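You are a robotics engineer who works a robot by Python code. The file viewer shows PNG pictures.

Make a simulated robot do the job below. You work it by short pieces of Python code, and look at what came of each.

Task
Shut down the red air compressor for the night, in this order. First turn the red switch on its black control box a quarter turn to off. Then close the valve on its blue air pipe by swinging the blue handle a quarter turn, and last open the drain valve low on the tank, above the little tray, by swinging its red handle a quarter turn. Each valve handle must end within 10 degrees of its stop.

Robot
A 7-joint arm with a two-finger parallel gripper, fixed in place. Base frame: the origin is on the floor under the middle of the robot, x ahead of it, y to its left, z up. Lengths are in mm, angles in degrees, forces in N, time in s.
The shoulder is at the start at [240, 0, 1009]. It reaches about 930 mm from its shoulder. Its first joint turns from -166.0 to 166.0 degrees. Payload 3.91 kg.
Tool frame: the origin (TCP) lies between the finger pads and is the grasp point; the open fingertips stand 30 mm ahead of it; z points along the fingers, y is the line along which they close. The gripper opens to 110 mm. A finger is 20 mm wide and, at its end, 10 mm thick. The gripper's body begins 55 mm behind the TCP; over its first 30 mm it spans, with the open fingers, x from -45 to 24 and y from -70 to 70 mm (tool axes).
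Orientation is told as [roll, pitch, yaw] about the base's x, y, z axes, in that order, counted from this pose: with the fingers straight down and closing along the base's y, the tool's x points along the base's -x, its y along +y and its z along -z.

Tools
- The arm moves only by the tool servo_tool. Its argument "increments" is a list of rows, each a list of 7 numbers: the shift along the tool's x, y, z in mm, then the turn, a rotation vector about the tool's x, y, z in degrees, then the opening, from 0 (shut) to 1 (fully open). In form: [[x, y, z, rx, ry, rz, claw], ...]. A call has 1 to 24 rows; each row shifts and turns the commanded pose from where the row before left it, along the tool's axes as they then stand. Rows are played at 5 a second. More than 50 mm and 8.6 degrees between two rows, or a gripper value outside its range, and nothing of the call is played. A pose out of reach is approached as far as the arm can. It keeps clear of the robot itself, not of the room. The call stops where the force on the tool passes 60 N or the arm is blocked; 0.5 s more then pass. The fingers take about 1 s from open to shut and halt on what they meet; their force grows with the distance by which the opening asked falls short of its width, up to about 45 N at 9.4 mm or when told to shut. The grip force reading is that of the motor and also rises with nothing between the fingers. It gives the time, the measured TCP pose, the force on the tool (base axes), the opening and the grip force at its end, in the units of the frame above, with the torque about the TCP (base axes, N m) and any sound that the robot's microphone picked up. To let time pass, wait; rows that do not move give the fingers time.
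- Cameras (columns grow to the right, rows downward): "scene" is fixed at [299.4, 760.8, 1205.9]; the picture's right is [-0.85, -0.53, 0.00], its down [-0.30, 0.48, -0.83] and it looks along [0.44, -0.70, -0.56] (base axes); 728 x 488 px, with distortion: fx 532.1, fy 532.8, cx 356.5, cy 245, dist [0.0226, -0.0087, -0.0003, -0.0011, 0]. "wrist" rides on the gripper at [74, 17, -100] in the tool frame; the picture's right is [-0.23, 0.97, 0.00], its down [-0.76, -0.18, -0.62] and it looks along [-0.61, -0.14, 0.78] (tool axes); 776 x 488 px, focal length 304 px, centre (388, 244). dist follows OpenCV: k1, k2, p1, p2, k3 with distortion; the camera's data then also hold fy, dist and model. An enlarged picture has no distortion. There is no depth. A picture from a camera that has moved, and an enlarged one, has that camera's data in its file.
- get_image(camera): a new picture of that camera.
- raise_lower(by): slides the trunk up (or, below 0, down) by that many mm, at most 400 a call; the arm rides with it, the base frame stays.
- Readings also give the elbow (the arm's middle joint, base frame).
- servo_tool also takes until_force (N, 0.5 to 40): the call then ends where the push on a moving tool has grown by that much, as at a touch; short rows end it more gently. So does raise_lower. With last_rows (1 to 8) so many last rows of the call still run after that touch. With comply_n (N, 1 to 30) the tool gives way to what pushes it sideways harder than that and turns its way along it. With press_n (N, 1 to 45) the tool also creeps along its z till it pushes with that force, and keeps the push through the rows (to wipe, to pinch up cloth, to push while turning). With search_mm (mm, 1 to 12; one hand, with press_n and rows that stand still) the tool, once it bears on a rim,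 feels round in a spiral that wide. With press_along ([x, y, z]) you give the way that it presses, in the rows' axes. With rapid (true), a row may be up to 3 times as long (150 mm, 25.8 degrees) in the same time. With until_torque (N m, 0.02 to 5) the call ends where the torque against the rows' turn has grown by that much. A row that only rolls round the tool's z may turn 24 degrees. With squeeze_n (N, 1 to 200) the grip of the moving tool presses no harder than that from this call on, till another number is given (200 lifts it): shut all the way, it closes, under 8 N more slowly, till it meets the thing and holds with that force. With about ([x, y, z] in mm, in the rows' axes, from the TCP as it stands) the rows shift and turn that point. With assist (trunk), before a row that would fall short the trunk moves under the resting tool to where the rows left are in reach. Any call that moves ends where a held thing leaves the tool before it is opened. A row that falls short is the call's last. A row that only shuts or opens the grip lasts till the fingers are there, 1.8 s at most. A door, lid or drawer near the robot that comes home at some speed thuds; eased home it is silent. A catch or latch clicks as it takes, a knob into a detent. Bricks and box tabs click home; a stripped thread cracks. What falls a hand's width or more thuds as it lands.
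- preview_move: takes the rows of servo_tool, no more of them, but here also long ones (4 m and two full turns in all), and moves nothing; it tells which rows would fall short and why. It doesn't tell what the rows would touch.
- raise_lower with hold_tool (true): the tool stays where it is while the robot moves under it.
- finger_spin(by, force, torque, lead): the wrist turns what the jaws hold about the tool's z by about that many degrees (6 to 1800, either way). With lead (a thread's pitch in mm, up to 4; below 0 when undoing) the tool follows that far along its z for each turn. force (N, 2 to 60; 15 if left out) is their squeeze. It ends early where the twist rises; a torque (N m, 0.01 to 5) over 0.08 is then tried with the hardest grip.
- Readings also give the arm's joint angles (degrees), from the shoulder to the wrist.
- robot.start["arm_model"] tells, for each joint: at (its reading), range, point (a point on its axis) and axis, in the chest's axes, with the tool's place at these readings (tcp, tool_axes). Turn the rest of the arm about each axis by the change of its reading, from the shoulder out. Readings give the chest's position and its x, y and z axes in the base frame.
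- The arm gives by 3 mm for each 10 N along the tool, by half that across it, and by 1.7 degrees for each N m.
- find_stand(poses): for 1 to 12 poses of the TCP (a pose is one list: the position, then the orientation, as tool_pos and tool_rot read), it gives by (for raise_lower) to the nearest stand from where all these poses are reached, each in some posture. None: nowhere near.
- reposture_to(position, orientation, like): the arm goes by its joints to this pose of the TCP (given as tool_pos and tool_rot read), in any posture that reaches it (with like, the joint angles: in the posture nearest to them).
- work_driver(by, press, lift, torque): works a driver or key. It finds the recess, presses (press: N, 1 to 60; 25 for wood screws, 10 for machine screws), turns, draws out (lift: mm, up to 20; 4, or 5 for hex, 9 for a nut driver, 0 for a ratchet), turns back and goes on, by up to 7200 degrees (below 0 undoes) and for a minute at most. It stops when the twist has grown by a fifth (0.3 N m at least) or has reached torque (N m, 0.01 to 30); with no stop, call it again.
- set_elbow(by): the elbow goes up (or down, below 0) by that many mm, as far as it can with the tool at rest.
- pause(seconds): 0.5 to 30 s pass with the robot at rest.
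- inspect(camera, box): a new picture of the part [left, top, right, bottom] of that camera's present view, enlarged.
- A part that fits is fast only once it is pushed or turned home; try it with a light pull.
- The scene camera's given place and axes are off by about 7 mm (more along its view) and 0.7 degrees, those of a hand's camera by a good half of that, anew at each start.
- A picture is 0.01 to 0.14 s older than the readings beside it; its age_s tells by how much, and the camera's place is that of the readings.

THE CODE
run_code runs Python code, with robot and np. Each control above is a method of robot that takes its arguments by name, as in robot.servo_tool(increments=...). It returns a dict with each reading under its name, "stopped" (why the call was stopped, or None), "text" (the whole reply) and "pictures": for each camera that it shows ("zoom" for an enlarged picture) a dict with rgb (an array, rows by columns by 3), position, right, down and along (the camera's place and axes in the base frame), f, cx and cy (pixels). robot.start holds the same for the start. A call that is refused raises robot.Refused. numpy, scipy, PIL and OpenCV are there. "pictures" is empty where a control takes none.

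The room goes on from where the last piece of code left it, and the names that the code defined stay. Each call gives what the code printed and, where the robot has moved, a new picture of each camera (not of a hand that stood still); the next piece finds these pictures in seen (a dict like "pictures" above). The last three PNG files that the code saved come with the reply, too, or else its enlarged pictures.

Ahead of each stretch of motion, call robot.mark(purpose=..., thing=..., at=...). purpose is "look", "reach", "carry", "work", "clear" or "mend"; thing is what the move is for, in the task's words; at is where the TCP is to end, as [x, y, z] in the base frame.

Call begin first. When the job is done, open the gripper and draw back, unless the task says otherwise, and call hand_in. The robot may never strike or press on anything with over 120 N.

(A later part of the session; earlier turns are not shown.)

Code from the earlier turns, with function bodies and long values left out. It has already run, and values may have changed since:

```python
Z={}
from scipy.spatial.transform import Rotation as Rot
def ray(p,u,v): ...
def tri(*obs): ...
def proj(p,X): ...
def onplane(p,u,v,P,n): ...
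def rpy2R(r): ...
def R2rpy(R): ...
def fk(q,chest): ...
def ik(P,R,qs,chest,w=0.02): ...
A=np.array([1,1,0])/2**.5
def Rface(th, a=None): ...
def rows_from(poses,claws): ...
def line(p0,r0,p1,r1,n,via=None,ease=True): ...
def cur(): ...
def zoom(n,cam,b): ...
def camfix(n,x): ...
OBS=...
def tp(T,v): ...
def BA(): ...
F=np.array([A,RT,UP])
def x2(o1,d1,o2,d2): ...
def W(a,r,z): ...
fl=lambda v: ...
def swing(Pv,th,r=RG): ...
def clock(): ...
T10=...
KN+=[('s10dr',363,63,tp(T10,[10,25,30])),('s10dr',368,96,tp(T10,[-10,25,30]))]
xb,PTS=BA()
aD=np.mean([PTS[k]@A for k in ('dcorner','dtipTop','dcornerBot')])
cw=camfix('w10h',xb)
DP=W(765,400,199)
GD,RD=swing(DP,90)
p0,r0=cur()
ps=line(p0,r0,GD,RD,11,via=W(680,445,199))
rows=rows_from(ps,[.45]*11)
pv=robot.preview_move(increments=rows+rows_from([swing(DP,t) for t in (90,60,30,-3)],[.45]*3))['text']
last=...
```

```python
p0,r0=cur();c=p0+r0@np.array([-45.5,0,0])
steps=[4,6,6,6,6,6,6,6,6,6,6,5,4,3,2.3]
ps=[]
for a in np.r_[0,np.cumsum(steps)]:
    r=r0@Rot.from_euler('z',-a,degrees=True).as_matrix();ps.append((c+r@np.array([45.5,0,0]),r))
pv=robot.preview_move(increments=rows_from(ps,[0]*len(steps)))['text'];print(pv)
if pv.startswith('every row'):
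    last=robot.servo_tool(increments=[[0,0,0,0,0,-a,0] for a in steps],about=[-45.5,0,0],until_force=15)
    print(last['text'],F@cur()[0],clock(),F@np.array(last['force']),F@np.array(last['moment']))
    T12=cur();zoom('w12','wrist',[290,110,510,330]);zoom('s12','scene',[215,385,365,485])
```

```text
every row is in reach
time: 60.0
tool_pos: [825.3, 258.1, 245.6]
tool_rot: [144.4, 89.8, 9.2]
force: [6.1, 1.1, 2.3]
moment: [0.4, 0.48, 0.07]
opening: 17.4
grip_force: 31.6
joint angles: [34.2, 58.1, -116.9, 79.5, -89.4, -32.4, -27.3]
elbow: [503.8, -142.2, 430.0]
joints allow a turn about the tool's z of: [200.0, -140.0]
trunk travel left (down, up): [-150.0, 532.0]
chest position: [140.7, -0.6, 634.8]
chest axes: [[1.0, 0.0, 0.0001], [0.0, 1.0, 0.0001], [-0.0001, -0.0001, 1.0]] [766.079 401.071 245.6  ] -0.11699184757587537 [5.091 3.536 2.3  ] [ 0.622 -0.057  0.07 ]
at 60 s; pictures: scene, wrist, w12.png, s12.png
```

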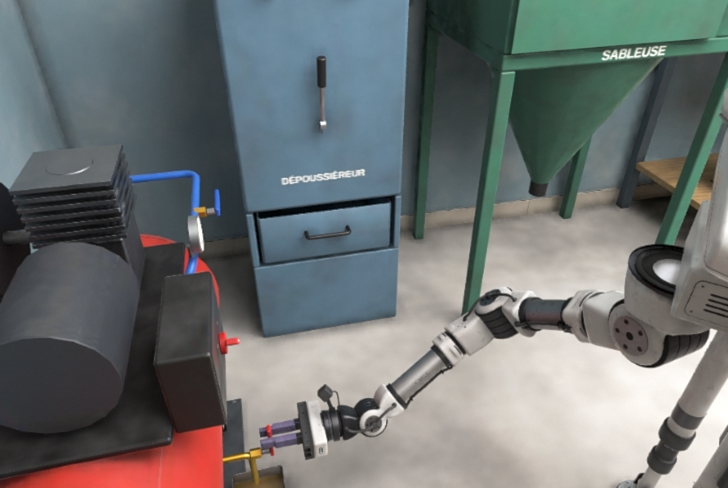

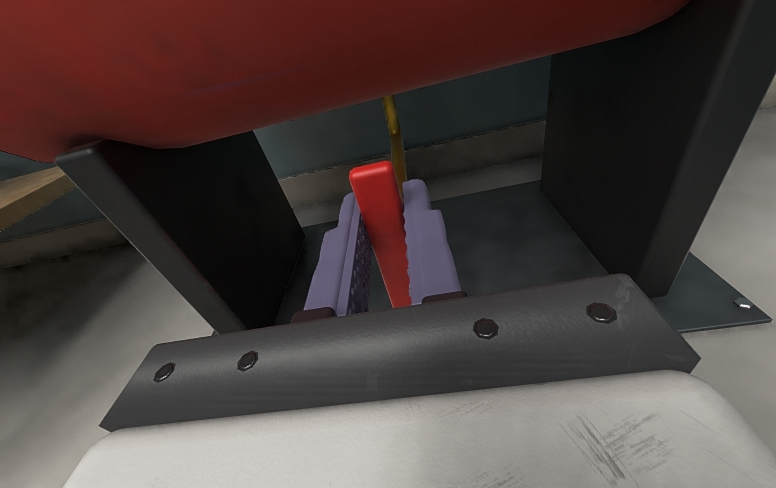

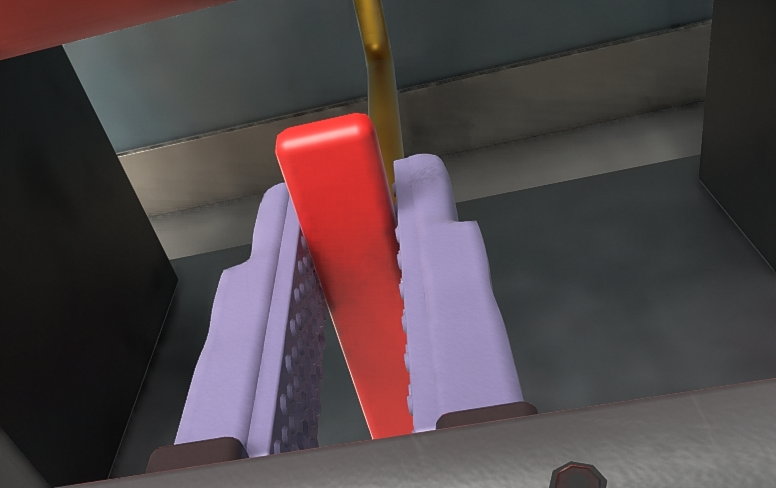

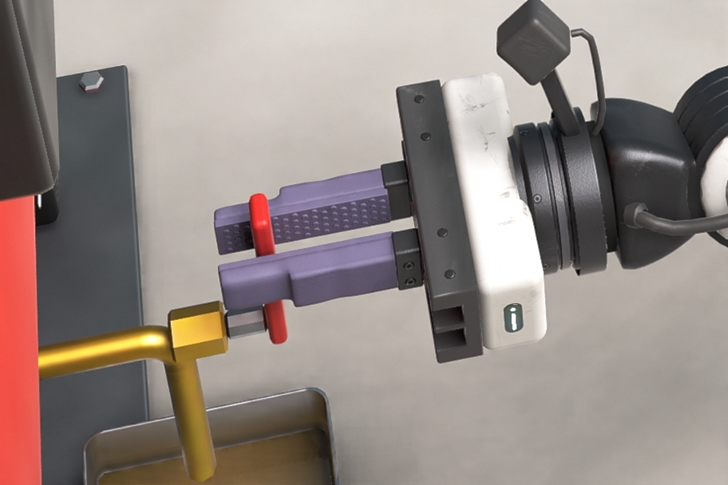

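```python
p0,r0=cur()
rows=[[0,0,0,0,0,0,.42],[0,0,-15,0,0,0,.45],[0,0,-30,0,0,0,.55],[6,0,-35,0,0,0,.7],[10,0,-30,0,0,0,.85],[8,0,-20,0,0,0,1],[4,0,-10,0,0,0,1]]
pv=robot.preview_move(increments=rows)['text'];print(pv)
if pv.startswith('every row'):
    robot.mark(purpose='clear',thing='red handle of the drain valve',at=fl(p0+r0@np.array([28,0,-140])))
    last=robot.servo_tool(increments=rows);print(last['text'])
zoom('e1','scene',[170,290,290,370]);zoom('e2','scene',[160,160,280,240]);zoom('e3','wrist',[270,60,510,300]);
```

```text
every row is in reach
time: 62.6
tool_pos: [723.4, 160.3, 271.0]
tool_rot: [89.0, 88.8, -46.3]
force: [-0.8, -0.3, 0.3]
moment: [0.04, -0.01, -0.04]
opening: 109.8
grip_force: 0.1
joint angles: [57.1, 65.8, -131.8, 104.4, -88.8, -36.0, -35.6]
elbow: [433.1, -252.3, 465.4]
joints allow a turn about the tool's z of: [200.0, -140.0]
trunk travel left (down, up): [-150.0, 532.0]
chest position: [140.7, -0.6, 634.6]
chest axes: [[1.0, 0.0, 0.0], [0.0, 1.0, 0.0], [0.0, 0.0, 1.0]]
at 63 s; pictures: scene, wrist, e1.png, e2.png, e3.png
```

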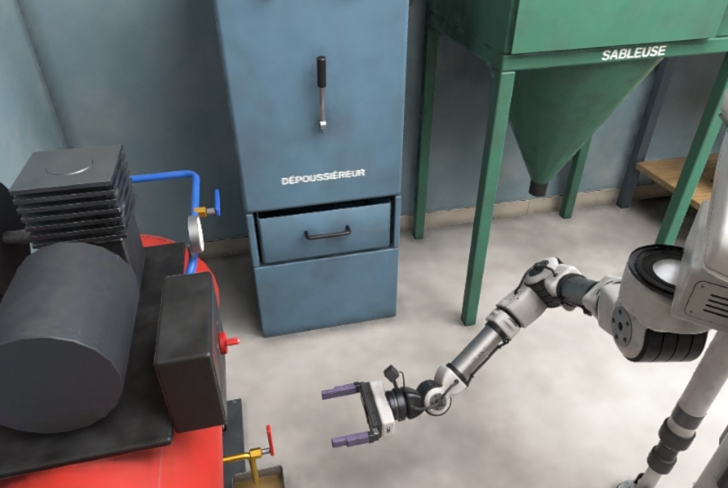

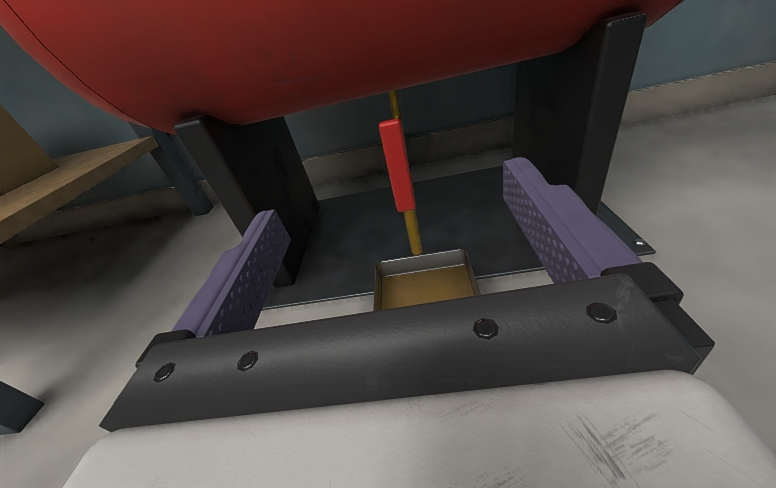

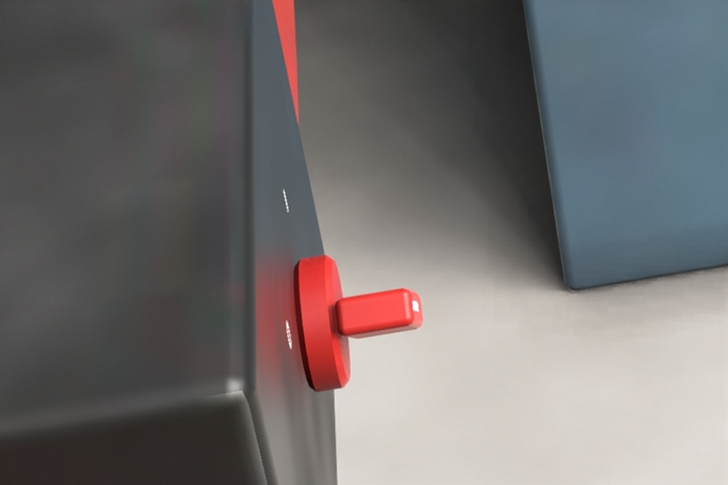

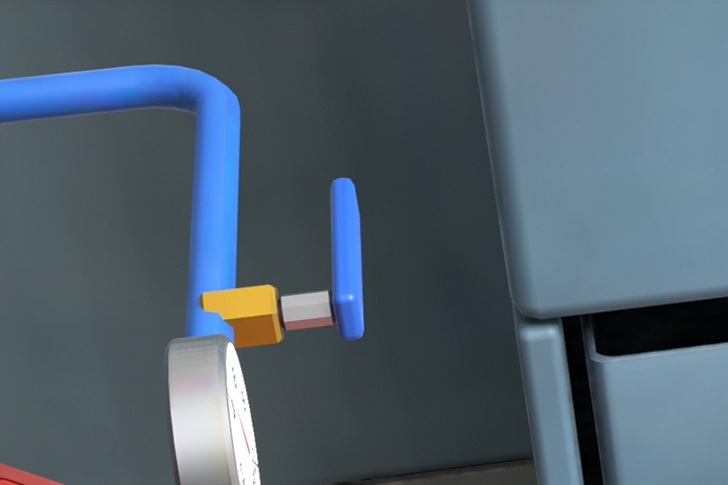

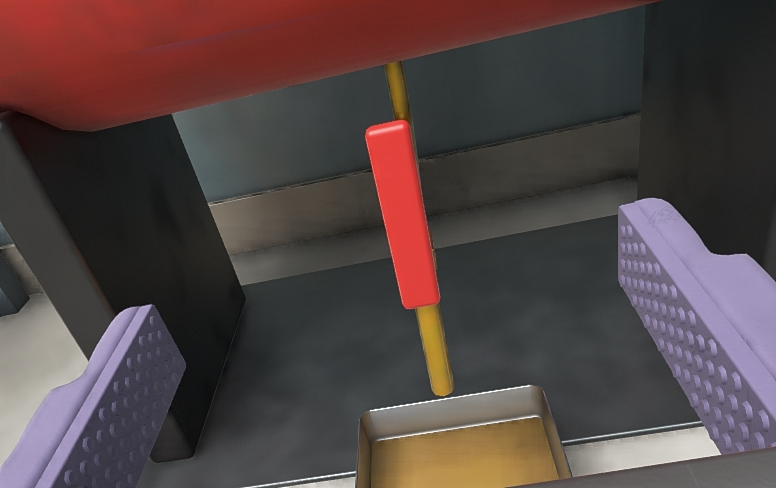

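```python
Z['we3']=Z['e3'];cw=camfix('we3',xb)
a,b=[F@onplane(cw,*uv,A*775.2,A) for uv in [(387,128),(422,306)]];print(a,b,'from upright',np.degrees(np.arctan2(a[1]-b[1],a[2]-b[2])))
```

```text
[775.2   400.554 275.767] [775.2   400.138 191.827] from upright 0.284361998662682
at 63 s; pictures: none, as the robot has not moved
```

Request:
hand_in()

```text
Handed in.
```

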